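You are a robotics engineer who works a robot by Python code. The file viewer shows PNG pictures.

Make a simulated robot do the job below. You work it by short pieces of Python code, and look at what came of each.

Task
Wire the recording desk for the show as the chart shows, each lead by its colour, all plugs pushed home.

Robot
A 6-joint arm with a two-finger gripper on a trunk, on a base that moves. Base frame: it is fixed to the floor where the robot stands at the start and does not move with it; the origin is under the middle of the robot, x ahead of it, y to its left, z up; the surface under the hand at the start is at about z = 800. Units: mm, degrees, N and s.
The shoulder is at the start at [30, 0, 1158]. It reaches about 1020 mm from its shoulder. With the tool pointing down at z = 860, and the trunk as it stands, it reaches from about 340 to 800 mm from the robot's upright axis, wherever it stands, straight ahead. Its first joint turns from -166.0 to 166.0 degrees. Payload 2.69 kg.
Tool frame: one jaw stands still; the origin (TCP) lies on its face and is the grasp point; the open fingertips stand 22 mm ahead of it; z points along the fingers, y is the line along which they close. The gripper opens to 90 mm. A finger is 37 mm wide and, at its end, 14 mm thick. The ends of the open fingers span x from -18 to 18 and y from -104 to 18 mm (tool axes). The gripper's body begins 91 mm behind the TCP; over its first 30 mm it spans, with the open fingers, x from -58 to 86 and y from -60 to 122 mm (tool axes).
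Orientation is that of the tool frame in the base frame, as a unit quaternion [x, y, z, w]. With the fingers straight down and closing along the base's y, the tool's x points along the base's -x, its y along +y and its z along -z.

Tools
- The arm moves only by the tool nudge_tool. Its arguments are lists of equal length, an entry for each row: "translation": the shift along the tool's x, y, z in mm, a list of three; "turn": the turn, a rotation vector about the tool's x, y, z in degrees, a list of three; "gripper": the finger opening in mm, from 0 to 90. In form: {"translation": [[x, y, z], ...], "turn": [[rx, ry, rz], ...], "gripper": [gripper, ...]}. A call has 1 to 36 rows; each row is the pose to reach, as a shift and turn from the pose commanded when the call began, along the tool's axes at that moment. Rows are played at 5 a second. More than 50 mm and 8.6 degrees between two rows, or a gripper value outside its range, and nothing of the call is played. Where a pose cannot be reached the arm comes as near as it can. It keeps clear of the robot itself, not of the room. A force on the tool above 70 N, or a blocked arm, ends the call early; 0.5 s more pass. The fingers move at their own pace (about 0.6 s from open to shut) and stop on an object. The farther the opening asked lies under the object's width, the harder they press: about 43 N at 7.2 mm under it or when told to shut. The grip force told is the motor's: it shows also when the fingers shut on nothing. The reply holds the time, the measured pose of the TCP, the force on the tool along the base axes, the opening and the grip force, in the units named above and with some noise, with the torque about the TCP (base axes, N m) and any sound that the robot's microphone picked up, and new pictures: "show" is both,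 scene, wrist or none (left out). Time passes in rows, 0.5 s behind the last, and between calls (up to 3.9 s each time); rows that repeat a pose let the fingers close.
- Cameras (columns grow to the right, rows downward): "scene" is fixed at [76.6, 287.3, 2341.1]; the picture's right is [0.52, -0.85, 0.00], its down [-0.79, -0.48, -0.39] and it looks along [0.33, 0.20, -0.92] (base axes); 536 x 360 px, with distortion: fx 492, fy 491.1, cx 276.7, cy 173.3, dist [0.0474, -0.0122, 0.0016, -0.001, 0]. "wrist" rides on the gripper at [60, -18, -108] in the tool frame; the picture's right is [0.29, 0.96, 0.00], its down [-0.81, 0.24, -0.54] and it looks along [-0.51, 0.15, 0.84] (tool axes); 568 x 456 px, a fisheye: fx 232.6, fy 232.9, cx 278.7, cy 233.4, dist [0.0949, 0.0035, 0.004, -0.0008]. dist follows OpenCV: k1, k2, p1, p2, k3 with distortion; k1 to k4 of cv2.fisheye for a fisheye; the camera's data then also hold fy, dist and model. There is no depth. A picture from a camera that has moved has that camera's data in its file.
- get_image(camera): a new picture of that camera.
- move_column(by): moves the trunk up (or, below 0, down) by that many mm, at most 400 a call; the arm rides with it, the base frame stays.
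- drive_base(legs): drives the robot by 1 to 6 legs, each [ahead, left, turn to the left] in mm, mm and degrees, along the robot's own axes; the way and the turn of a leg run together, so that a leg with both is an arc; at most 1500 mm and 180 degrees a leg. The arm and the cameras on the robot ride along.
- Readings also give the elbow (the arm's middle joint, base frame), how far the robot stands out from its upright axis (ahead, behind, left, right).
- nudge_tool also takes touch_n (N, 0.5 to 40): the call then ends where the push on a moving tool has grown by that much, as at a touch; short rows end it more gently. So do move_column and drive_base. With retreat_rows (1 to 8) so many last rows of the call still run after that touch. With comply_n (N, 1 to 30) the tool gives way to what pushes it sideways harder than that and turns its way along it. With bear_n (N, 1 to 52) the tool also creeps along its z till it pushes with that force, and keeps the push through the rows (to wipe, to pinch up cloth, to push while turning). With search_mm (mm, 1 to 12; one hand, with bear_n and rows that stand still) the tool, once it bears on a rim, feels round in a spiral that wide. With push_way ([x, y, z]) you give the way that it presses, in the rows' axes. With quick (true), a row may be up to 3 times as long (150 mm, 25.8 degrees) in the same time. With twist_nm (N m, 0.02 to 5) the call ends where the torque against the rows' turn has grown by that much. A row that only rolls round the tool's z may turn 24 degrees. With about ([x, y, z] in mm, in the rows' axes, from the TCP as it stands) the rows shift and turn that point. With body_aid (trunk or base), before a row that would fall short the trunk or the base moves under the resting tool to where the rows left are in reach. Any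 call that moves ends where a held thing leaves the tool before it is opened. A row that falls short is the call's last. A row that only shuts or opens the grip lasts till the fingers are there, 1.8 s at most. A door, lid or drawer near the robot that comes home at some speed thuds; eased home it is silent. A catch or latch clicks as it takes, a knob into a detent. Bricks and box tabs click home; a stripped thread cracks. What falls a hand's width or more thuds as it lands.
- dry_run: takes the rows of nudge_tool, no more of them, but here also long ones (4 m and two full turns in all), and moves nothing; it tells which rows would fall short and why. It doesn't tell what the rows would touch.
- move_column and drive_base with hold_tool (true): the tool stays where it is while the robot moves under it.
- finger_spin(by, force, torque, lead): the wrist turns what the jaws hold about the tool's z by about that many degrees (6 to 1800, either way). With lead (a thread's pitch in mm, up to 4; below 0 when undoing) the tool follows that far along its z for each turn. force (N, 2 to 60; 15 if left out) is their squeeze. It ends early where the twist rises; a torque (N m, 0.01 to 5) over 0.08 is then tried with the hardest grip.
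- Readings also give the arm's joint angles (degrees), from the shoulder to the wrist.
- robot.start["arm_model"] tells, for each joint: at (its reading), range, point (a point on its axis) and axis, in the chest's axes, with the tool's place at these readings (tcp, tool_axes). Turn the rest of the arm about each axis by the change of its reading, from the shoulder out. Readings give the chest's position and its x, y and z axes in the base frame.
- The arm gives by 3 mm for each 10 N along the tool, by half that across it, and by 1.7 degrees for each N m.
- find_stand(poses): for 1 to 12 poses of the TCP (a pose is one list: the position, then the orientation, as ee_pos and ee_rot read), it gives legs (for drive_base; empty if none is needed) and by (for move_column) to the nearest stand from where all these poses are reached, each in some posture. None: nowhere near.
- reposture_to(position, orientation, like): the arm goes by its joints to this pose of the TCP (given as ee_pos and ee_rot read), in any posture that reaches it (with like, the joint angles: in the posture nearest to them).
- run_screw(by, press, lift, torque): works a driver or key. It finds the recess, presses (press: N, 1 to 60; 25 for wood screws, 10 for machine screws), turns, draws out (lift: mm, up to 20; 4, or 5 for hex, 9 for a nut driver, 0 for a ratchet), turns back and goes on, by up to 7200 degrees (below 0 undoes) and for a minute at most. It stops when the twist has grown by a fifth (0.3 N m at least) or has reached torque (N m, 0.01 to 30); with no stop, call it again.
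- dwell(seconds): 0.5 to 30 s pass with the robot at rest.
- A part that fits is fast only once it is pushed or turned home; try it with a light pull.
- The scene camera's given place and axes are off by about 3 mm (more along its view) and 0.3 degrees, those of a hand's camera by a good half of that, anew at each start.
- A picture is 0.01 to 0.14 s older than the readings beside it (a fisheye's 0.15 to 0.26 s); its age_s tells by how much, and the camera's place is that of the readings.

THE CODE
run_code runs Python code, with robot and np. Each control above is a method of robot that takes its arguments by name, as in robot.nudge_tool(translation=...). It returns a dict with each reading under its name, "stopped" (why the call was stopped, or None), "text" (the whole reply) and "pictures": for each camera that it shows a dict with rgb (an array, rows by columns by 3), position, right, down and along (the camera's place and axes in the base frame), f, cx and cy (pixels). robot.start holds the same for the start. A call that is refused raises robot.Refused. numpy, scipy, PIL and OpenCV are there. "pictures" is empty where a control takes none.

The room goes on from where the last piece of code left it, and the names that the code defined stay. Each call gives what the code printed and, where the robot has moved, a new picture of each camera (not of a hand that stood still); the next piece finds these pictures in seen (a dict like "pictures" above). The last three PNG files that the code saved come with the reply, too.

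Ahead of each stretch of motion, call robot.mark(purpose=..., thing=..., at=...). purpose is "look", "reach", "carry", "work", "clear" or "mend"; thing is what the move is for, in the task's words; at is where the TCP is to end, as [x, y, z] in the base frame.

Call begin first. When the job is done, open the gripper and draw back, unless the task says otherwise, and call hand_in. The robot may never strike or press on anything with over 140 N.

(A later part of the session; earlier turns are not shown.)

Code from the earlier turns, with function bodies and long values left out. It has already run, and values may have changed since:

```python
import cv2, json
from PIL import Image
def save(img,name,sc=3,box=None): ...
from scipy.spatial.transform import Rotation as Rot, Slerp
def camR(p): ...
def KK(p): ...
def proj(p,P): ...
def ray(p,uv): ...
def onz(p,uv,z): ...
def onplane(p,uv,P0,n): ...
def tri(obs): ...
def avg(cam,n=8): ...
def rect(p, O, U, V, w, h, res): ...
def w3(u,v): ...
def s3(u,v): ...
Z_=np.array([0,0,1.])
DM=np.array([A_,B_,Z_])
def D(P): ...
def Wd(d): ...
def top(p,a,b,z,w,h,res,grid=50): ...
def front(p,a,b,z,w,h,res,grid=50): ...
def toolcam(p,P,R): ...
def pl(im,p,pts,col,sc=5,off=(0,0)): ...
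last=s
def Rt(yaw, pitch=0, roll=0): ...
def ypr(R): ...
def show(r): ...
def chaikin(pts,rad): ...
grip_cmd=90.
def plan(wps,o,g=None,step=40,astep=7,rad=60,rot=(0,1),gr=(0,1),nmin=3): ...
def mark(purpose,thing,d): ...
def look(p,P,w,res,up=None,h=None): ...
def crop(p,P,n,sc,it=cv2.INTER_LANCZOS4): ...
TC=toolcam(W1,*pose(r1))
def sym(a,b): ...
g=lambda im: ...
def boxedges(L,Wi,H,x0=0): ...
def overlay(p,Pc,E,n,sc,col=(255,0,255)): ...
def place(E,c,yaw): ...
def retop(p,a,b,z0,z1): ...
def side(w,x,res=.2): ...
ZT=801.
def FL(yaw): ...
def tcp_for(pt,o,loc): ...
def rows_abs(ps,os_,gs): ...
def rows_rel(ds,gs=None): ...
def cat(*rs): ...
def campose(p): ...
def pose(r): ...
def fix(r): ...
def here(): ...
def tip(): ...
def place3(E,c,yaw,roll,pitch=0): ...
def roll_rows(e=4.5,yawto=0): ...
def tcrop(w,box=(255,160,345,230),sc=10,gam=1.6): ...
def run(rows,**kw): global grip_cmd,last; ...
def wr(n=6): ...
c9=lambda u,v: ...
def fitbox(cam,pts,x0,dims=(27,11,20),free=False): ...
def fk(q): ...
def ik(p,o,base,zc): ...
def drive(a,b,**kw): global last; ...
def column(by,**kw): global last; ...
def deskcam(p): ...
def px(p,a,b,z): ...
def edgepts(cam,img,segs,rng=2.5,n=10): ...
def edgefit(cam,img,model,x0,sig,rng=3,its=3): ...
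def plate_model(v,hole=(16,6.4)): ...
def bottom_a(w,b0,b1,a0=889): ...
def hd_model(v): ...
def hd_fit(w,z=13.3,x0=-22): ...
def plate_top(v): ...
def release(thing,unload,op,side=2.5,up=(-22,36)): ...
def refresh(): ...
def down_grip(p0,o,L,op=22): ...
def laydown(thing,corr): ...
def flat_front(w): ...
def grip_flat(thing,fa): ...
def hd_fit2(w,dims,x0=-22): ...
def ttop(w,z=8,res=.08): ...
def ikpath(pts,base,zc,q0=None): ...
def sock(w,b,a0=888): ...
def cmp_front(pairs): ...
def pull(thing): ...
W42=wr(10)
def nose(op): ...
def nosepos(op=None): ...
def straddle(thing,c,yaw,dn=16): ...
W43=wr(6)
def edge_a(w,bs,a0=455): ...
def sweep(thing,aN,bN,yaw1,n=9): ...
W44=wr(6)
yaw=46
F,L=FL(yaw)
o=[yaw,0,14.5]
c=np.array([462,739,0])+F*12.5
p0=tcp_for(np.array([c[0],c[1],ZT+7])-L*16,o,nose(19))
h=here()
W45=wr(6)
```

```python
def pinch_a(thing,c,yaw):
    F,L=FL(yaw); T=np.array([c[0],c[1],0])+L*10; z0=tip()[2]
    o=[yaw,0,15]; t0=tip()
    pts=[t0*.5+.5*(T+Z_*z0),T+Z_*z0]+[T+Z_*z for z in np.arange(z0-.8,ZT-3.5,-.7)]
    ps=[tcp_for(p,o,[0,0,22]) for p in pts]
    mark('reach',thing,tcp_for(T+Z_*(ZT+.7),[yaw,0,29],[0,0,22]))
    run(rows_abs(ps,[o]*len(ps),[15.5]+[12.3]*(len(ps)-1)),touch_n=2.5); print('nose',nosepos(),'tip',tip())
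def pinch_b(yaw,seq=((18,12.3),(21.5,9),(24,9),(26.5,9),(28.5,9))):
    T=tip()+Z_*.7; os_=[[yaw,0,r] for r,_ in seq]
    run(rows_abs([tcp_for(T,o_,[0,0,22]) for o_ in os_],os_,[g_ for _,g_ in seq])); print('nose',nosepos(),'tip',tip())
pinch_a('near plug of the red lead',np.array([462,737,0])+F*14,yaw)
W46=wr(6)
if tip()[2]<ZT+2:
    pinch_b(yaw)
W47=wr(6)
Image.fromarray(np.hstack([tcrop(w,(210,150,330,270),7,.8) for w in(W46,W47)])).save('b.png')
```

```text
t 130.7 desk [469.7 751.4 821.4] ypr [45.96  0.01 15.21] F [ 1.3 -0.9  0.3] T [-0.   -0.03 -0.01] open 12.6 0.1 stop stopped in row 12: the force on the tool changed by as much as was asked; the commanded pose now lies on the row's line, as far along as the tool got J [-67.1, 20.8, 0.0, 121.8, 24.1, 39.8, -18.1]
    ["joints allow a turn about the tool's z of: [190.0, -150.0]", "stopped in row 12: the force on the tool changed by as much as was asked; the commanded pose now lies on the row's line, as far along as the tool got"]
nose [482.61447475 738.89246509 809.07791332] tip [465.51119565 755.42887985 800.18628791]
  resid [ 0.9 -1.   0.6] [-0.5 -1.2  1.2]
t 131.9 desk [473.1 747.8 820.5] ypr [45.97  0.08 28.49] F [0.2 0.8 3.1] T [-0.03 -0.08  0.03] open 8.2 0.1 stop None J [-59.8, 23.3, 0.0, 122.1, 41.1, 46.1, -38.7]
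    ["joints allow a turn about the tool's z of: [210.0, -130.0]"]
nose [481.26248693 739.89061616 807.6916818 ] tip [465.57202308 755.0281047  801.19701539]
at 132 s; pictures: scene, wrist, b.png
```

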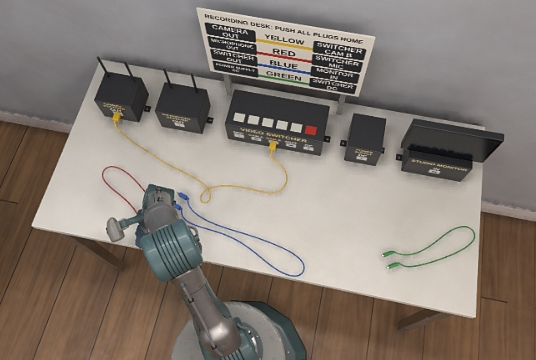

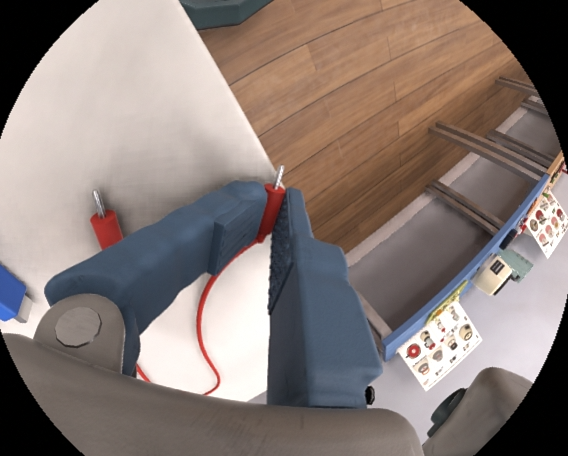

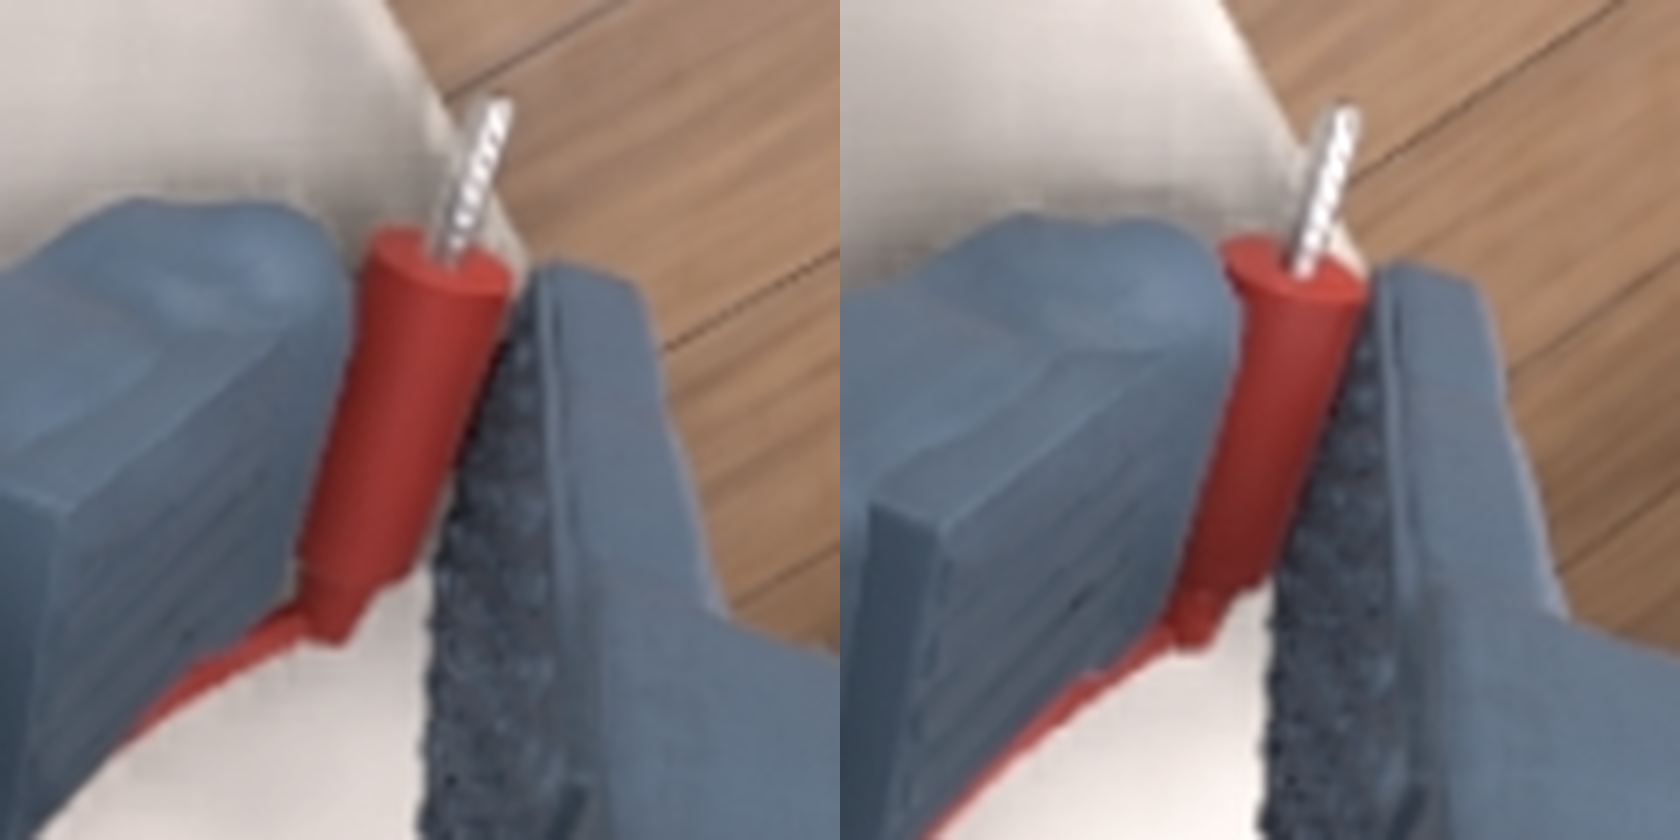

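```python
run(rows_rel([[0,0,0]]*2,3))
W48=wr(6)
Image.fromarray(np.hstack([tcrop(w,(210,150,330,270),7,.8) for w in(W47,W48)])).save('b.png')
```

```text
resid [ 1.  -0.3 -0.1] [-0.6 -0.5  0.5]
t 132.9 desk [473.2 747.6 820.6] ypr [45.93  0.16 28.47] F [ 0.6 -0.2 -0.4] T [ 0.01  0.02 -0.05] open 6.7 25.7 stop None J [-59.8, 23.4, 0.0, 122.0, 41.1, 46.2, -38.6]
    ['mean force: [-0.07, 0.09, 0.6]', "joints allow a turn about the tool's z of: [210.0, -130.0]"]
at 133 s; pictures: scene, wrist, b.png
```

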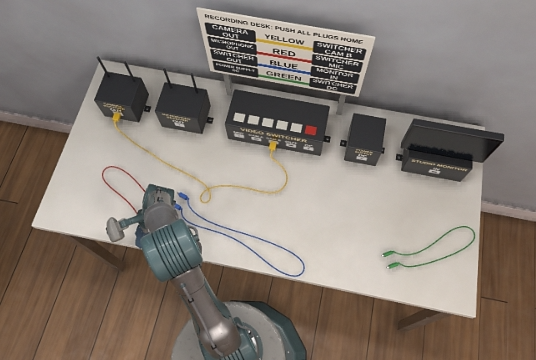

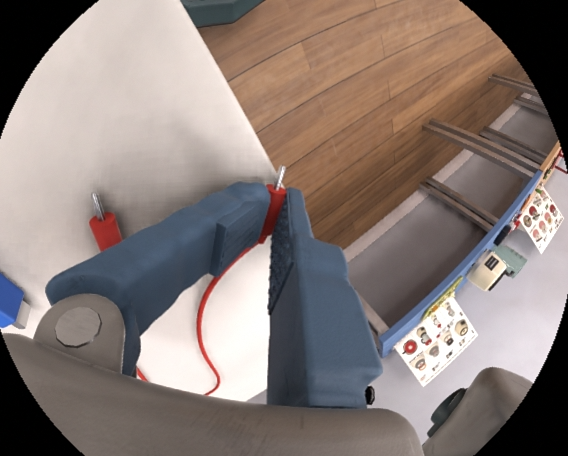

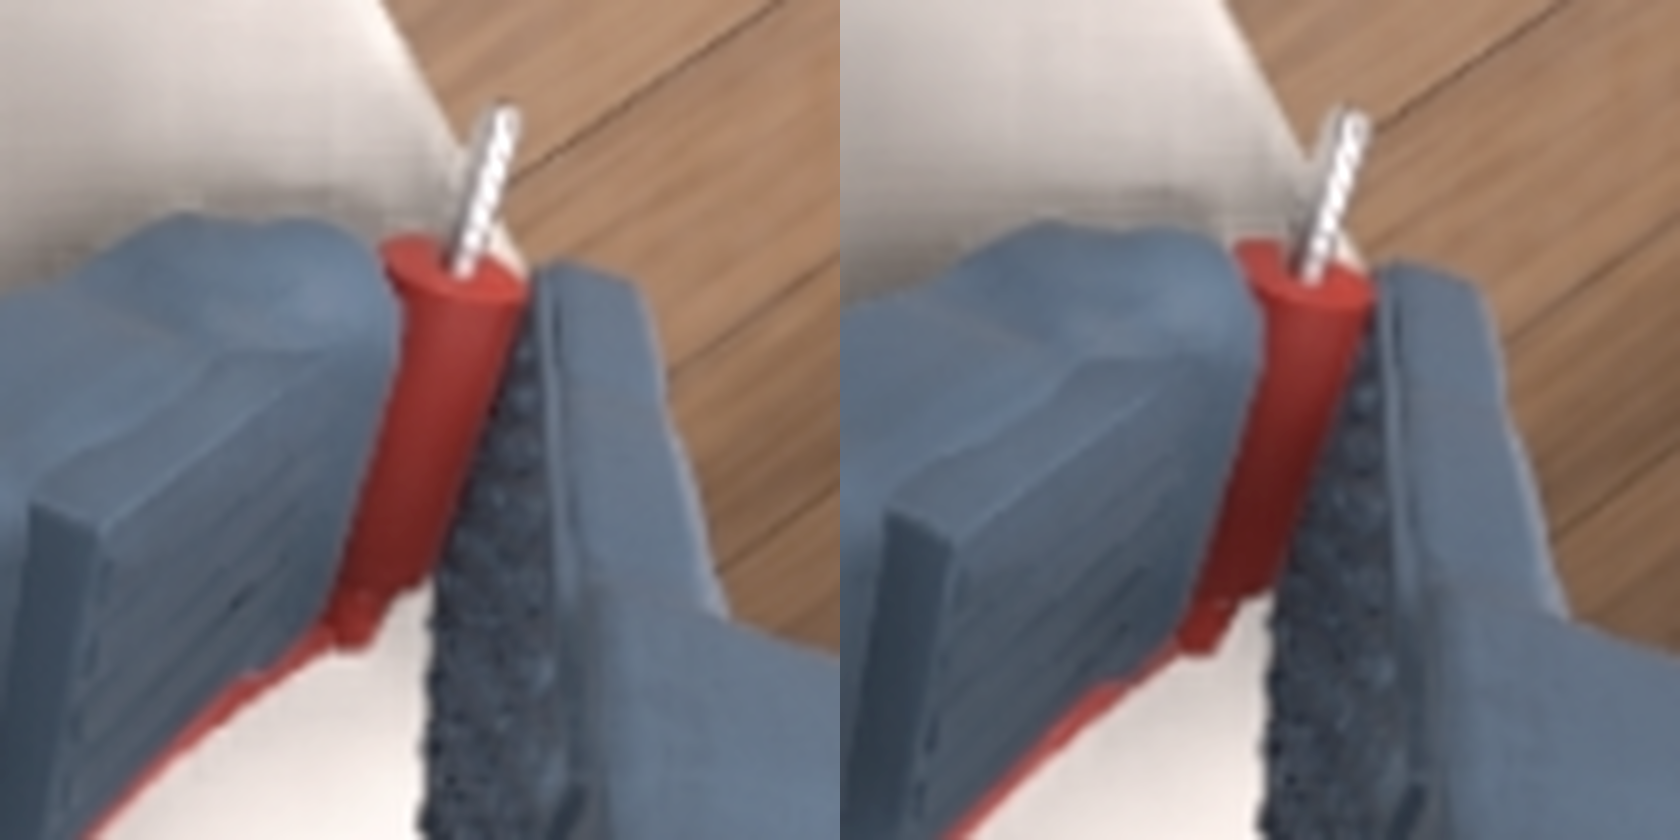

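```python
mark('carry','red plug to microphone OUT',[800,730,860])
h=here()
run(plan([h+[8,0,22],h+[60,0,36]],[62,0,20],3,step=20,rad=15))
W49=wr(6)
Image.fromarray(np.hstack([tcrop(w,(210,150,330,270),7,.8) for w in(W48,W49)])).save('b.png')
for p,o_ in[([800,730,860],[180,0,0]),([875,730,860],[180,0,0]),([875,516,860],[180,0,0]),([875,516,860],[180,0,8]),([800,516,860],[180,0,0]),([545,705,821],[-122,0,15]),([545,705,821],[-122,0,29])]: print(p,o_,ik(p,o_,(184.5,397.6),960))
```

```text
resid [-1.9 -0.3  1. ] [-0.9 -1.2  0.7]
t 134.8 desk [532.7 747.3 856.9] ypr [61.93 -0.05 19.95] F [-0.2 -0.2 -1.3] T [ 0.02  0.   -0.03] open 6.7 26.0 stop None J [-59.9, 24.9, 0.0, 108.8, 22.2, 56.0, -36.4]
    ["joints allow a turn about the tool's z of: [210.0, -130.0]"]
[800, 730, 860] [180, 0, 0] (array([ -50.,   47.,   66.,   -0.,   67., -150.]), np.float64(0.0))
[875, 730, 860] [180, 0, 0] (array([ -47.,   61.,   39.,   -0.,   80., -153.]), np.float64(0.0))
[875, 516, 860] [180, 0, 0] (array([ -31.,   46.,   68.,   -0.,   66., -169.]), np.float64(0.0))
[875, 516, 860] [180, 0, 8] (array([ -34.,   48.,   66.,   -8.,   69., -163.]), np.float64(0.0))
[800, 516, 860] [180, 0, 0] (array([ -32.,   36.,   87.,   -0.,   57., -167.]), np.float64(0.0))
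[545, 705, 821] [-122, 0, 15] (array([-71.,  22., 120., -24.,  39., 192.]), np.float64(0.0))
[545, 705, 821] [-122, 0, 29] (array([-78.,  24., 121., -44.,  44., 215.]), np.float64(0.0))
at 135 s; pictures: scene, wrist, b.png
```

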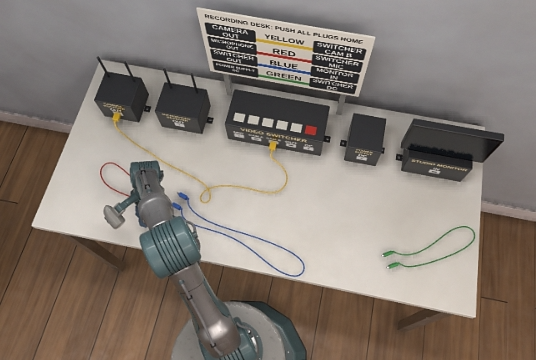

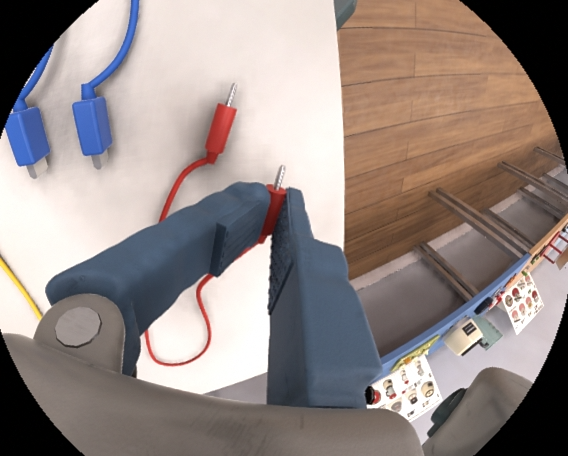

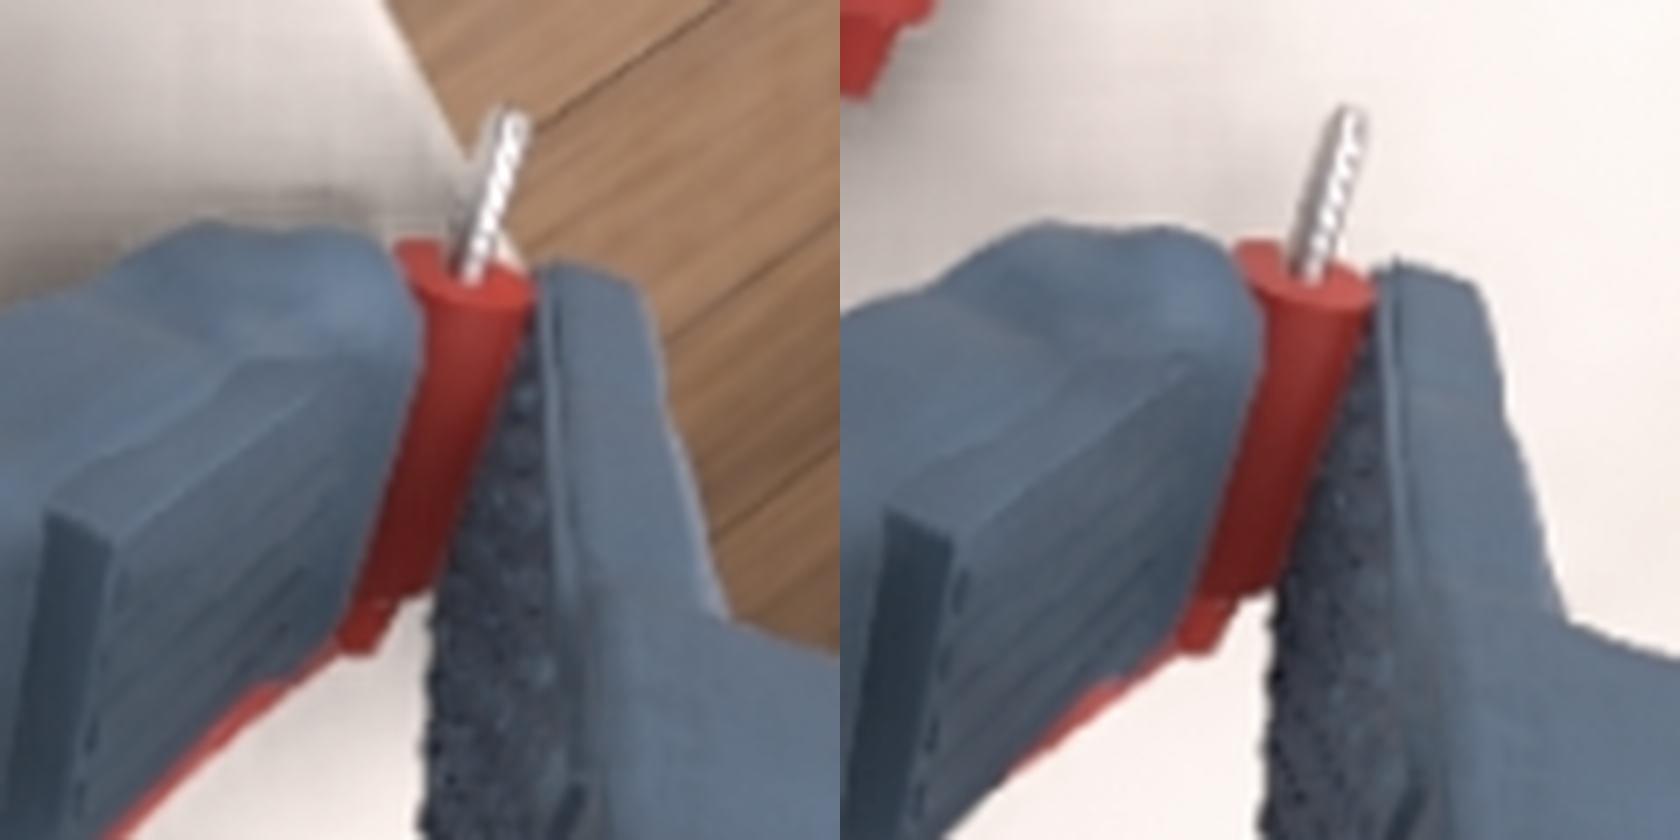

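```python
run(plan([[660,738,885],[780,727,862]],[180,20,0],3,step=30,rad=80))
W50=wr(12)
save(W50['rgb'],'a.png',2)
Image.fromarray(front(W50,887,732,835,100,90,.125,10)).save('b.png')
```

```text
resid [-0.4 -0.4 -0.1] [ 0.4 -0.7 -1. ]
t 139.5 desk [780.  726.8 861.8] ypr [-179.99   20.05    0.05] F [-0.8 -0.1  0. ] T [ 0.01 -0.05  0.03] open 6.7 25.6 stop None J [-55.4, 34.6, 0.0, 90.9, -18.4, 39.0, -132.2]
    ["joints allow a turn about the tool's z of: [300.0, -40.0]"]
at 139 s; pictures: scene, wrist, a.png, b.png
```

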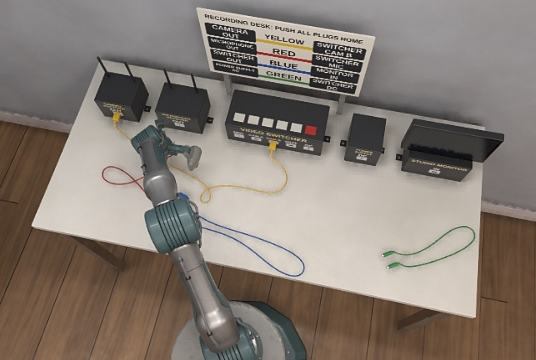

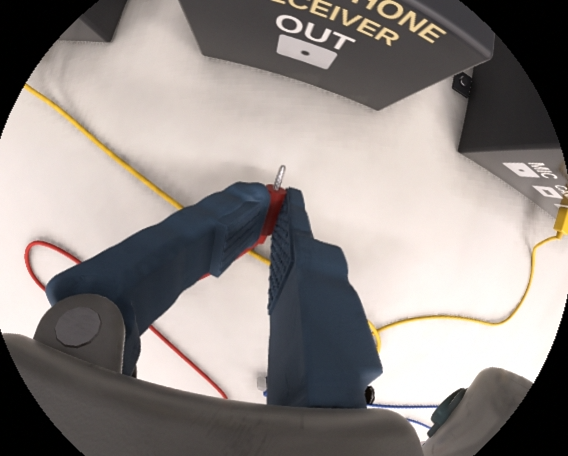

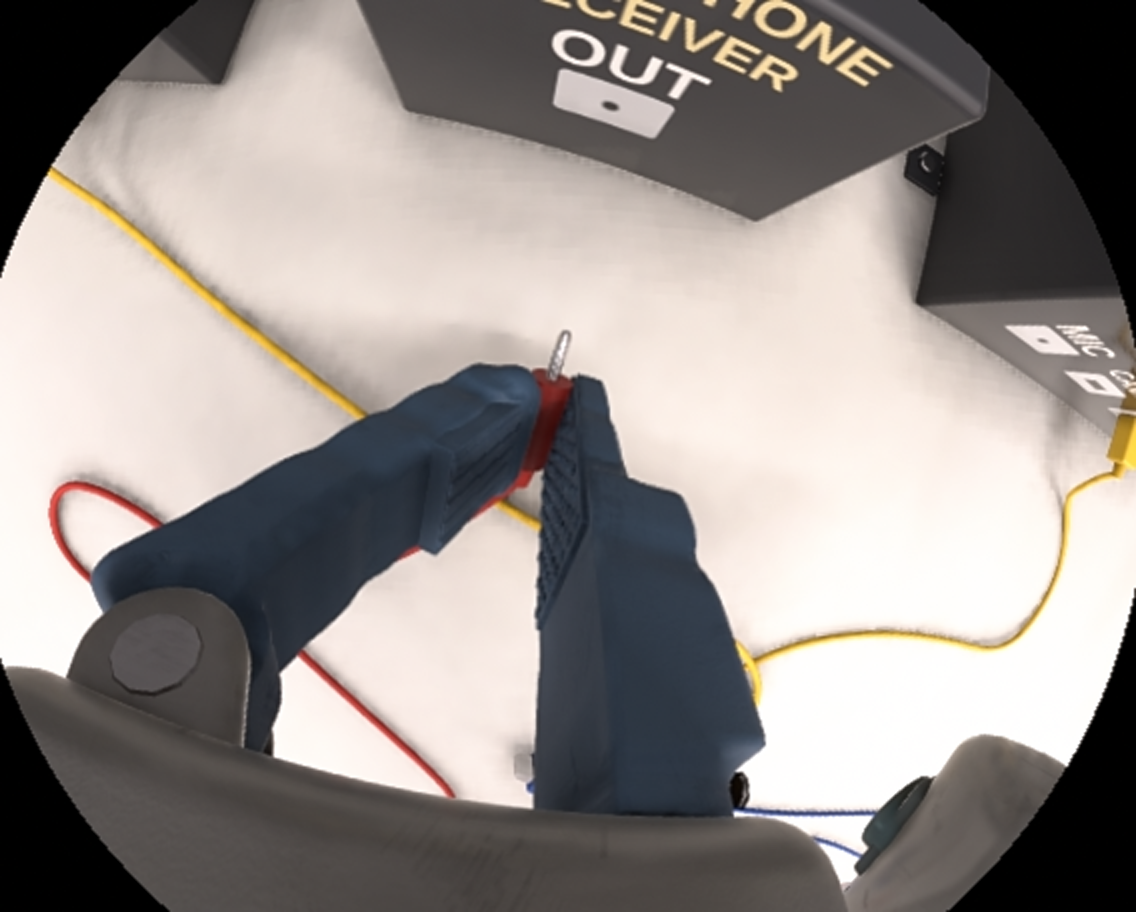

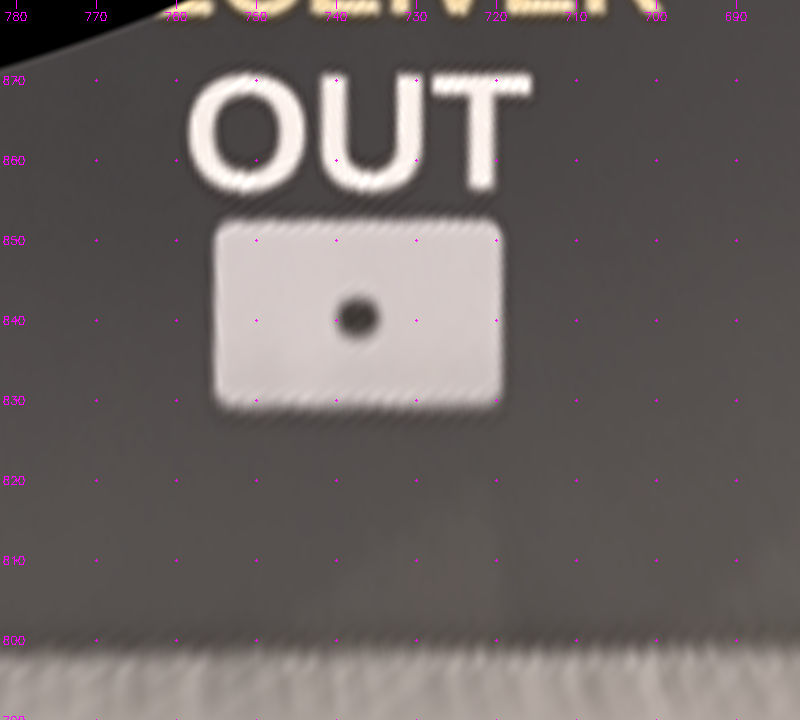

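```python
sock(W50,737,886)
c7=lambda u,v:np.array([210+(u+.5)/7-.5,150+(v+.5)/7-.5])
for n,uv in[('pin tip',(512,103)),('pin root',(467,277)),('tail',(357,648))]: print(n,onz(TC,c7(*uv),13.1).round(2))
def ypr(R):
    M=DM@R@np.diag([-1.,1,-1]); e=Rot.from_matrix(M).as_euler('ZXY',degrees=True); return np.array([e[0]+(360 if e[0]<-165 else 0),e[2],e[1]])
run(plan([[788,731.5,857.6]],[180,0,0],3,astep=6))
W51=wr(12)
sock(W51,737,886)
Image.fromarray(front(W51,885,735,835,100,90,.125,10)).save('b.png')
```

```text
bottom (array([885.83422889, 885.65092982]), np.float64(0.07720346357341125))
plate [883.74 737.49 846.19  34.61  22.44] 0.06
pin tip [28.9  -5.95 13.1 ]
pin root [14.29 -5.18 13.1 ]
tail [-22.83  -4.64  13.1 ]
  resid [-1.   0.6  1. ] [-0.6 -0.6  0.4]
t 141.4 desk [787.7 731.5 857.8] ypr [179.99   0.03  -0.08] F [0.6 0.2 0.6] T [ 0.   -0.02 -0.02] open 6.7 25.7 stop None J [-51.3, 44.3, 0.0, 71.0, 0.1, 64.3, -149.1]
    ["joints allow a turn about the tool's z of: [320.0, -20.0]"]
bottom (array([885.68624914, 885.79094188]), np.float64(0.48860475801731046))
plate [883.74 738.24 850.66  33.36  21.84] 0.06
at 141 s; pictures: scene, wrist, b.png
```

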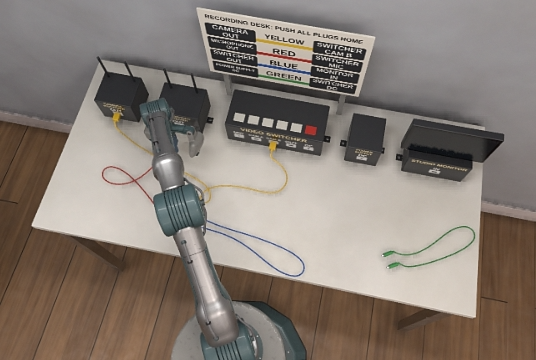

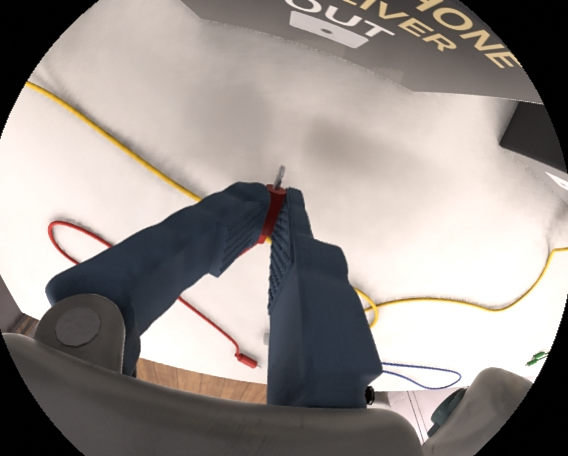

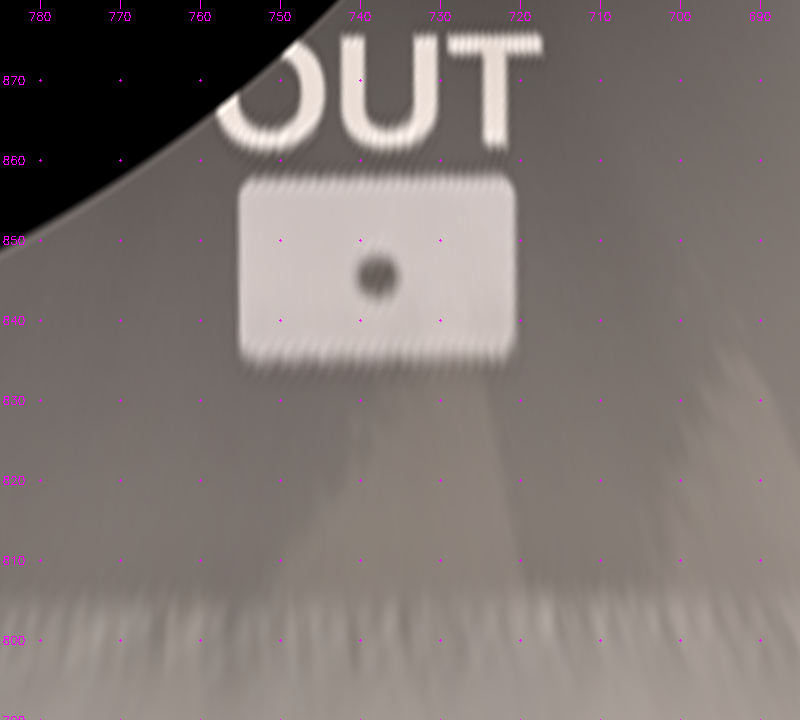

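```python
def rtop(w,z,xc=5,res=.07):
    q=dict(TC); q['rgb']=g(w['rgb']); im=rect(q,[xc,-5.5,z],[0,1,0],[-1,0,0],24,64,res).copy()
    for x in range(-40,41,5):
        y=int((xc+32-x)/res); cv2.line(im,(0,y),(20,y),(0,255,0),1); cv2.putText(im,str(x),(22,y+4),0,.4,(0,255,0)); cv2.circle(im,(int(12/res),y),1,(0,255,0),-1)
    return im
Image.fromarray(np.hstack([rtop(w,13.1) for w in(W47,W49,W50,W51)])).save('a.png')
o=[179.2,0,0]; loc=[28.9,-5.95,13.1]
tgt=tcp_for([885-4,737.8,844.3],o,loc)
mark('carry','red plug to microphone OUT',tgt)
run(plan([tgt],o,3,step=18)); h=here()
mark('work','push the red plug into microphone OUT',h+[12,0,0])
run(rows_rel([[x,0,0] for x in np.arange(1,12.6,1.15)]),touch_n=5); print('advance',here()-h)
```

```text
resid [0.8 0.7 0.2] [ 1.7 -0.9 -0.6]
t 143.0 desk [852.5 732.2 857.3] ypr [179.41  -0.03  -0.02] F [-0.3 -0.8  0.1] T [-0.01 -0.01  0.  ] open 6.7 25.4 stop None J [-48.7, 54.7, 0.0, 51.1, 0.1, 74.0, -151.2]
    ["joints allow a turn about the tool's z of: [320.0, -20.0]"]
t 144.8 desk [854.9 731.7 857.1] ypr [179.07  -0.1    0.04] F [-0.5 -0.5  1.3] T [-0.02 -0.05  0.01] open 6.7 25.5 stop stopped in row 6: the force on the tool changed by as much as was asked; the commanded pose now lies on the row's line, as far along as the tool got J [-48.6, 55.2, 0.0, 50.1, 0.1, 74.5, -150.8]
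    ["joints allow a turn about the tool's z of: [320.0, -20.0]", "stopped in row 6: the force on the tool changed by as much as was asked; the commanded pose now lies on the row's line, as far along as the tool got"]
advance [ 2.48094639 -0.52428458 -0.22943622]
at 145 s; pictures: scene, wrist, a.png
```

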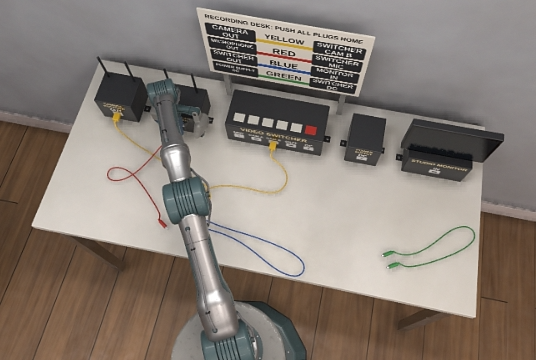

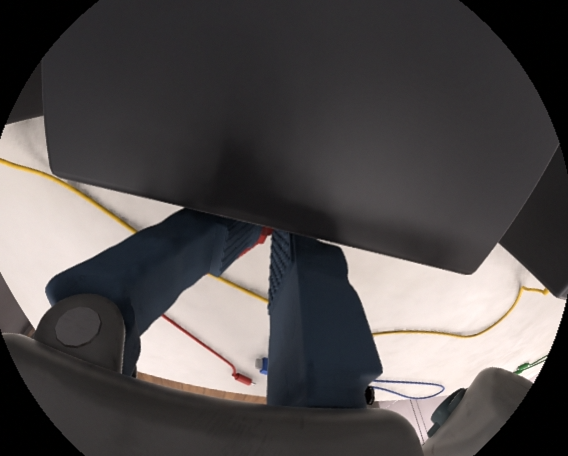

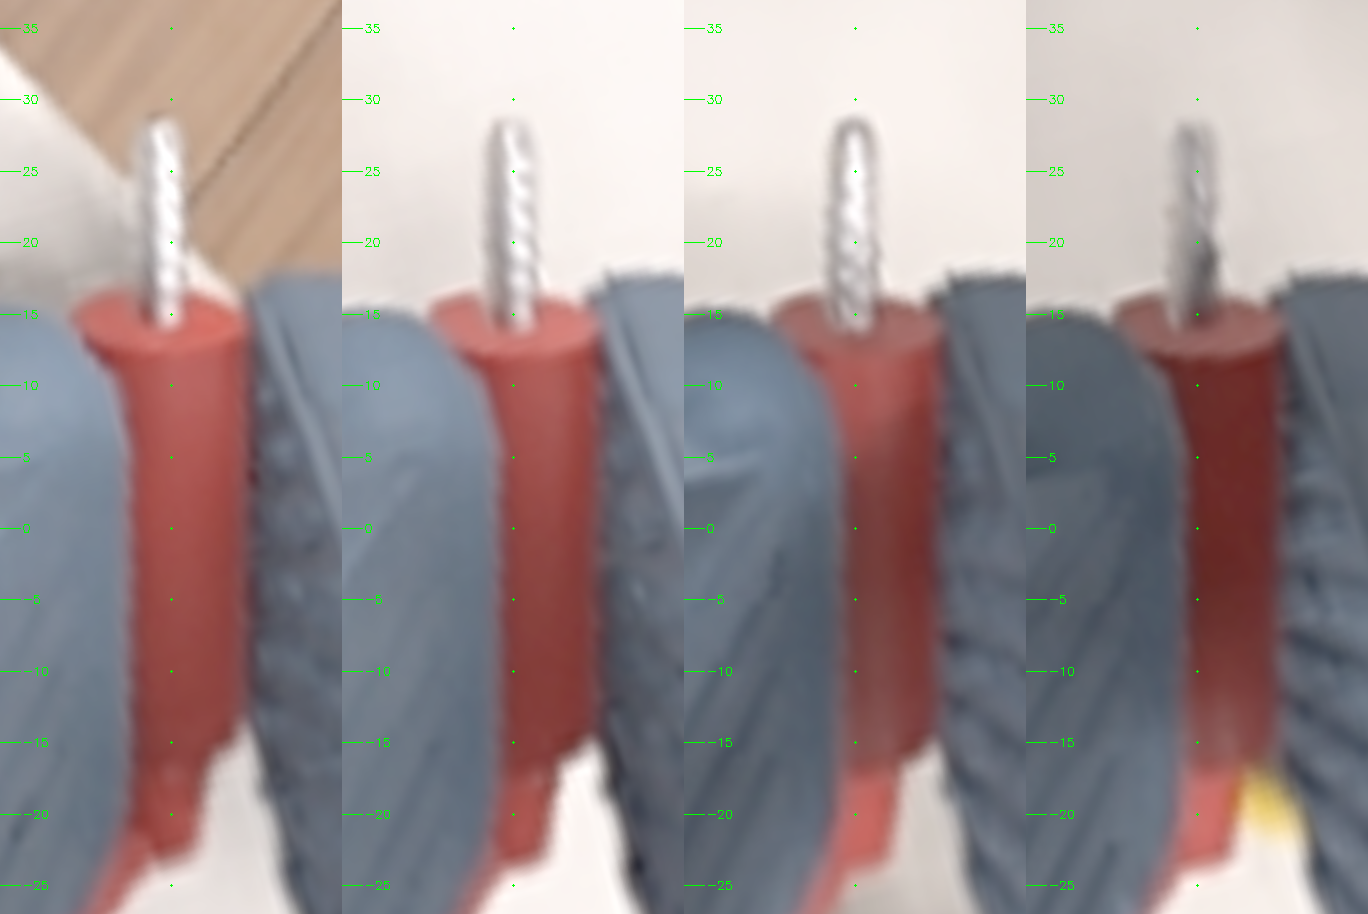

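```python
h=here()
run(rows_rel([[0,0,0]]*3),bear_n=6,search_mm=3,push_way=[1,0,0]); print('advance',here()-h)
W52=wr(6)
Image.fromarray(np.hstack([rtop(w,13.1,-15) for w in(W51,W52)])).save('a.png')
S=avg('scene',6); Image.fromarray(crop(S,[870,735,850],30,14)).save('b.png')
```

```text
t 147.6 desk [862.7 732.5 859.1] ypr [179.5   -0.97   0.16] F [-3.1 -1.3  1.2] T [-0.02  0.02  0.02] open 6.7 25.2 stop stopped in row 3: it sank and bears again, or is held from two sides; the commanded pose is now the measured one J [-48.3, 57.6, 0.0, 45.2, 0.2, 77.9, -151.7]
    ['mean force: [-3.5, -1.57, 1.34]', "joints allow a turn about the tool's z of: [320.0, -20.0]", 'the tool went since the first touch: [7.1, 2.2, 1.6]', 'stopped in row 3: it sank and bears again, or is held from two sides; the commanded pose is now the measured one']
advance [7.73917388 0.77709381 2.03493143]
at 148 s; pictures: scene, wrist, a.png, b.png
```

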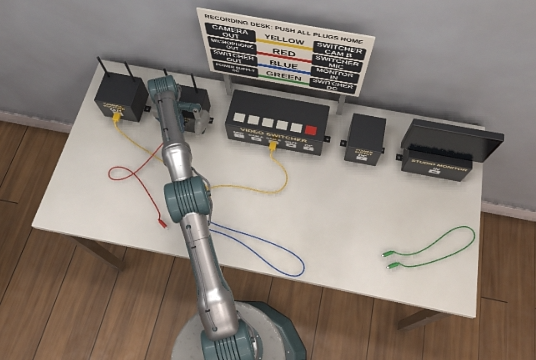

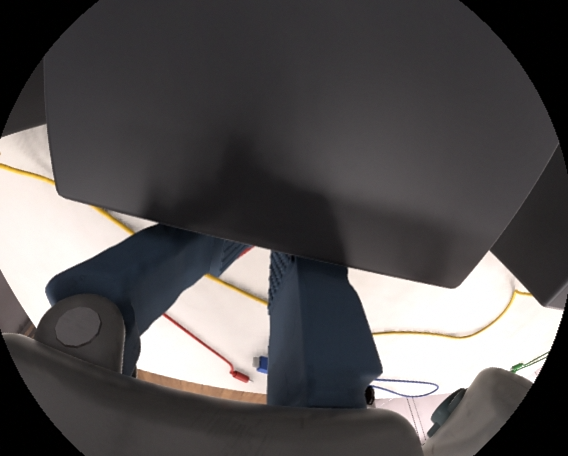

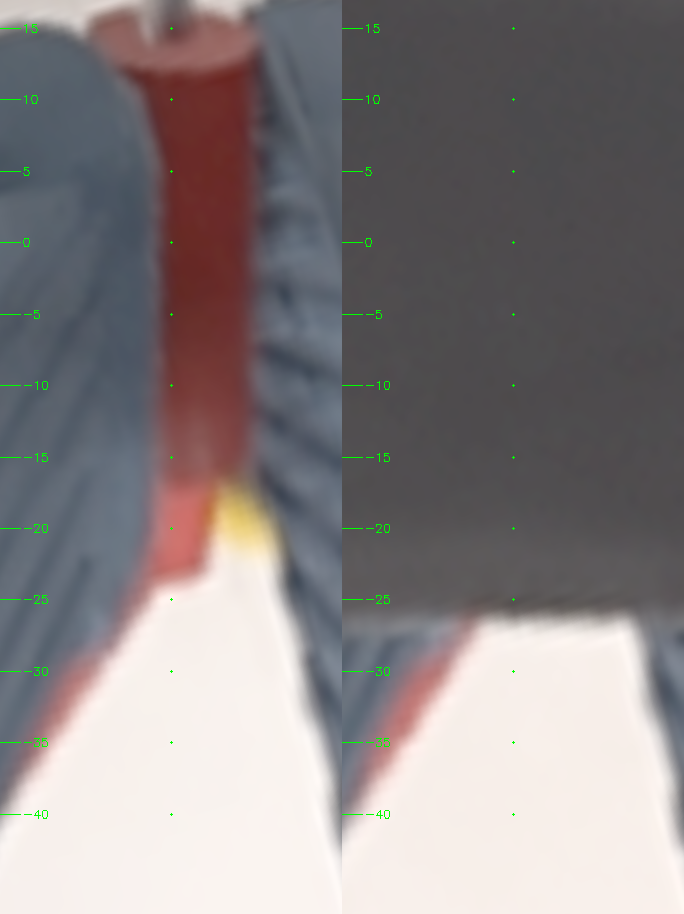

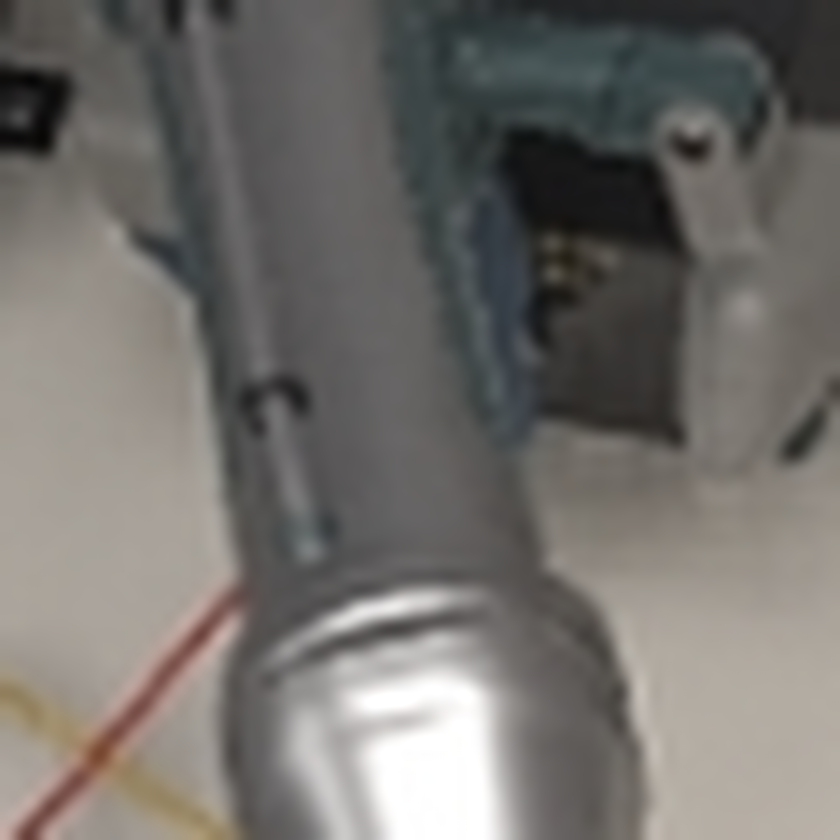

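```python
P,R=pose(last); cf=D(P+R@[14.3,-5.5,13.1]); print(cf)
o=[180,0,0]
locs=[[14.3,-5.5,13.1],[14.5,-6.7,13.1],[17,-7,11.5],[21,-7,9],[23,-6.5,7.5],[23,-5.7,7.5],[23,-5.6,7.5],[23,-5.6,7.5]]
ps=[tcp_for(cf,o,l) for l in locs]; ps[0]=here(); os_=[ypr(R)]+[o]*7
mark('work','grip the red plug farther back',ps[-1])
run(rows_abs(ps,os_,[15,15,15,15,15,15,0,0]))
```

```text
[876.80356506 737.80380727 845.7889683 ]
  resid [-1.4  0.2 -0.9] [ 1.  -2.3 -0.1]
t 150.3 desk [853.7 731.8 853.1] ypr [180.07  -0.05   0.02] F [ 2.6  0.9 -0.5] T [0.06 0.06 0.06] open 9.9 42.9 stop None J [-48.7, 54.9, 0.0, 51.4, -0.1, 73.5, -151.8]
    ["joints allow a turn about the tool's z of: [320.0, -20.0]"]
at 150 s; pictures: scene, wrist
```

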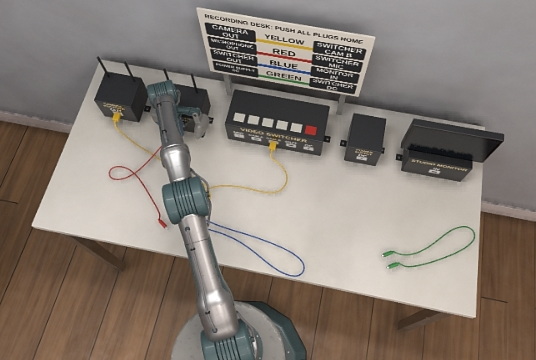

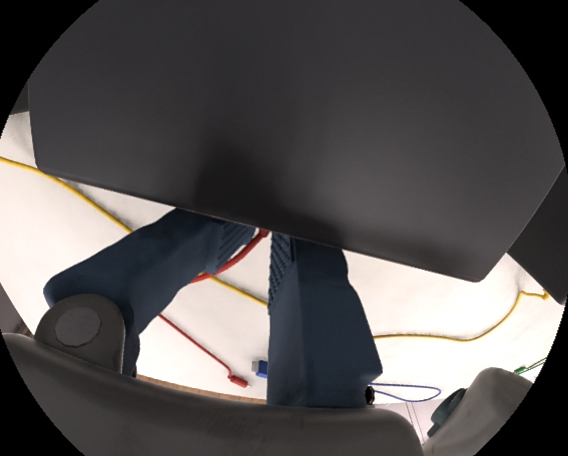

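```python
W53=wr(6); Image.fromarray(rtop(W53,7.5,-15)).save('a.png')
h=here(); mark('work','push the red plug home in microphone OUT',h+[7,0,0])
run(rows_rel([[x,.2,0] for x in np.arange(1.2,13.3,1.2)]),touch_n=22); print('advance',here()-h)
```

```text
t 153.3 desk [859.2 731.9 853.1] ypr [180.13  -0.44   0.17] F [-7.2  0.5  0.2] T [ 0.03  0.01 -0.01] open 9.9 43.3 stop stopped in row 11: the force on the tool changed by as much as was asked; the commanded pose now lies on the row's line, as far along as the tool got J [-48.4, 56.7, 0.0, 47.9, 0.0, 75.7, -152.1]
    ["joints allow a turn about the tool's z of: [320.0, -20.0]", 'heard: snap', "stopped in row 11: the force on the tool changed by as much as was asked; the commanded pose now lies on the row's line, as far along as the tool got"]
advance [ 5.46029799  0.06967438 -0.05967634]
at 153 s; pictures: scene, wrist, a.png
```

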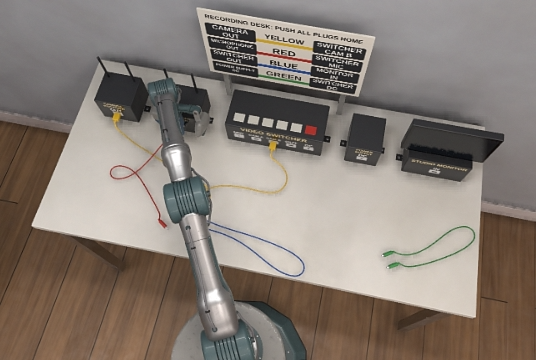

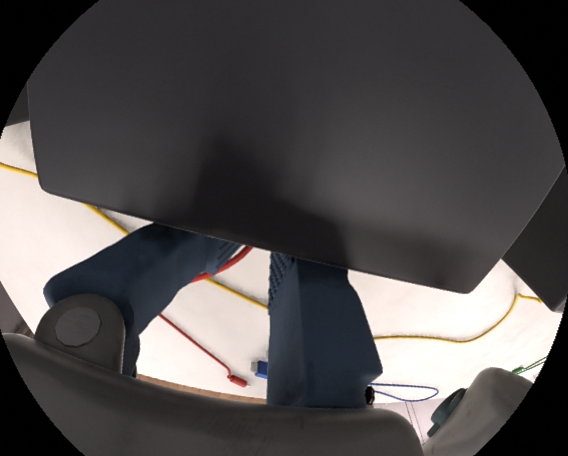

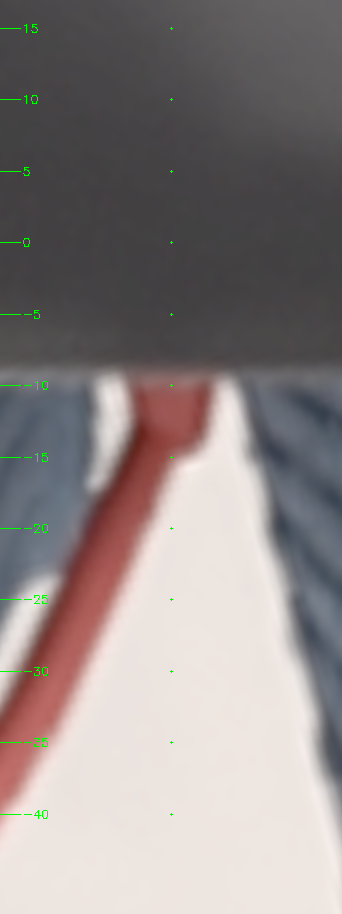

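```python
def pull(thing,extra=.7):
    Fa=D(last['wrist_force'])[0]; d=-Fa/2.75+extra
    mark('work',thing,here()); run(rows_rel([[-d*k,0,0] for k in(.5,.9,1,1)]))
pull('check the red plug with a light pull')
Fa=D(last['wrist_force'])[0]
if Fa>1.5:
    release('red plug in microphone OUT',[Fa/5,0,0],19,side=-2.5,up=(-20,36))
    mark('clear','red plug in microphone OUT',[790,725,880])
    run(plan([[790,725,885]],[165,12,0],19,step=25))
    W54=wr(8)
    Image.fromarray(np.hstack([g(top(W54,865,737,845.5,70,70,.1,10)),top(W54,545,705,806.5,140,140,.2,10)])).save('a.png')
```

```text
t 154.2 desk [859.3 731.2 852.5] ypr [180.1    0.4   -0.01] F [7.5 2.1 0.9] T [0.02 0.1  0.  ] open 9.9 43.0 stop None J [-48.6, 55.3, 0.0, 50.5, -0.3, 73.5, -151.9]
    ["joints allow a turn about the tool's z of: [320.0, -20.0]"]
  resid [-2.6  0.9  0.5] [-1.3  0.6  0.3]
t 156.3 desk [840.1 729.  888.6] ypr [180.1    0.33   0.03] F [ 0.6 -0.1  0.1] T [-0.04  0.04 -0.02] open 19.3 0.0 stop None J [-49.2, 50.4, 0.0, 54.5, -0.3, 74.5, -151.3]
    ["joints allow a turn about the tool's z of: [320.0, -20.0]"]
  resid [-1.8  0.5  1.4] [-2.3  1.4  2. ]
t 157.8 desk [789.3 725.3 885.6] ypr [164.89  11.95   0.07] F [-0.   0.2 -0.3] T [ 0.03 -0.02  0.03] open 19.3 0.1 stop None J [-54.1, 38.0, 0.0, 78.9, -10.9, 55.6, -125.5]
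    ["joints allow a turn about the tool's z of: [290.0, -40.0]"]
at 158 s; pictures: scene, wrist, a.png
```

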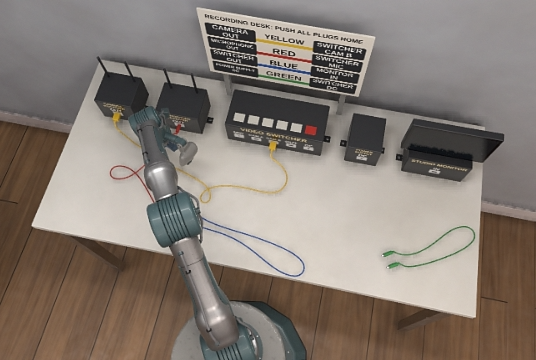

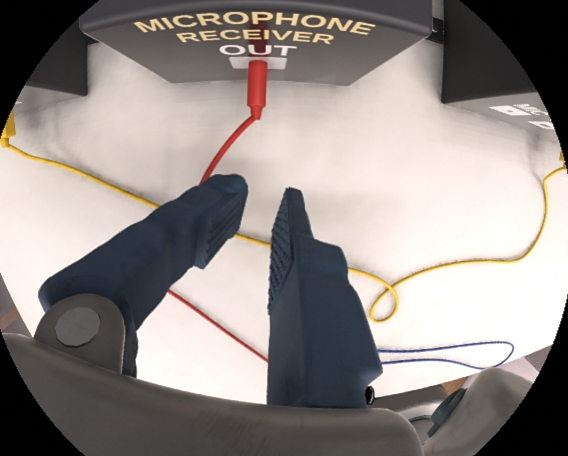

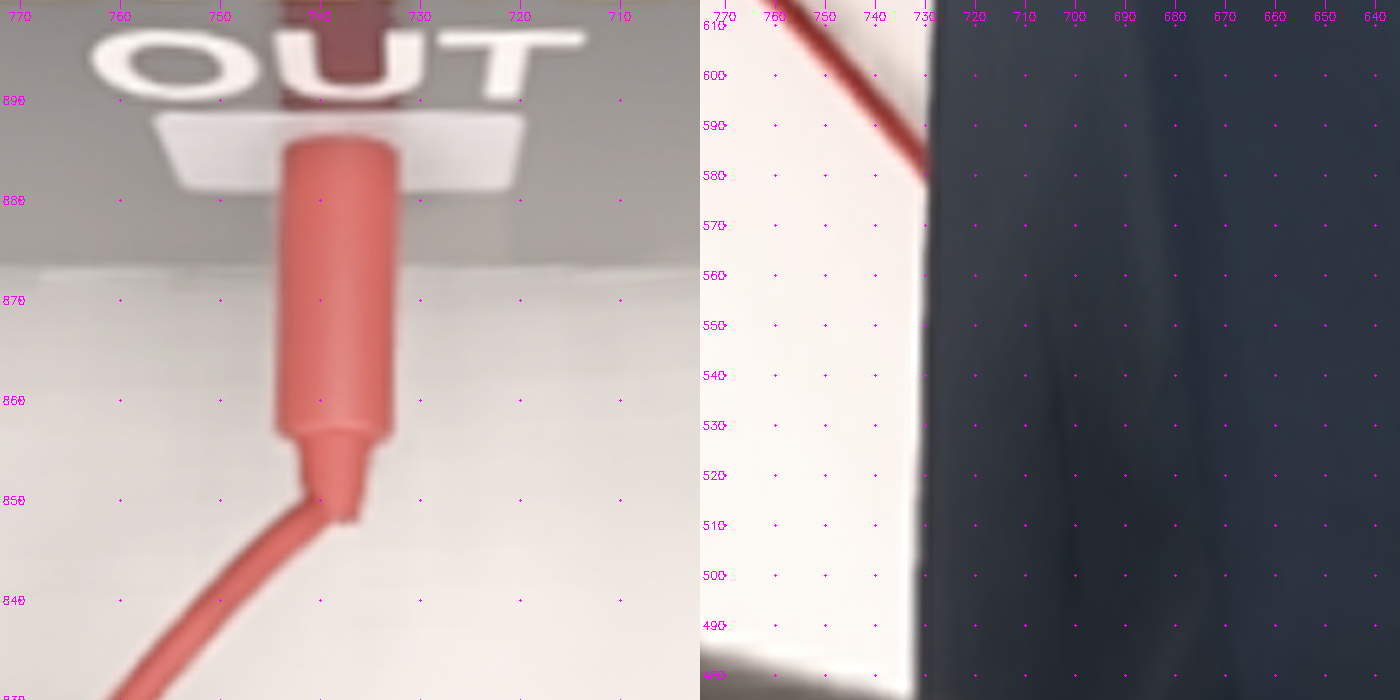

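```python
yaw=58; F,L=FL(yaw); o=[yaw,0,15]
c=np.array([534,690,0])+F*14
p0=tcp_for(c+L*13+Z_*ZT,o,[0,0,22])
mark('reach','second plug of the red lead',p0)
run(plan([p0+[15,3,65],p0+Z_*20],o,19,rad=60))
W55=wr(8)
Image.fromarray(top(W55,545,700,806,100,80,.1,10)).save('b.png'); print(tip())
```

```text
resid [-0.9 -0.2 -1.1] [-0.8  0.  -0.6]
t 162.4 desk [534.9 705.7 842. ] ypr [58.15 -0.05 14.97] F [-0.5 -0.9  0.2] T [-0.    0.02 -0.01] open 19.3 0.1 stop None J [-57.9, 21.8, 0.0, 115.7, 18.5, 49.2, -33.8]
    ["joints allow a turn about the tool's z of: [200.0, -140.0]"]
[530.1124779  708.73459934 820.70675205]
at 162 s; pictures: scene, wrist, b.png
```

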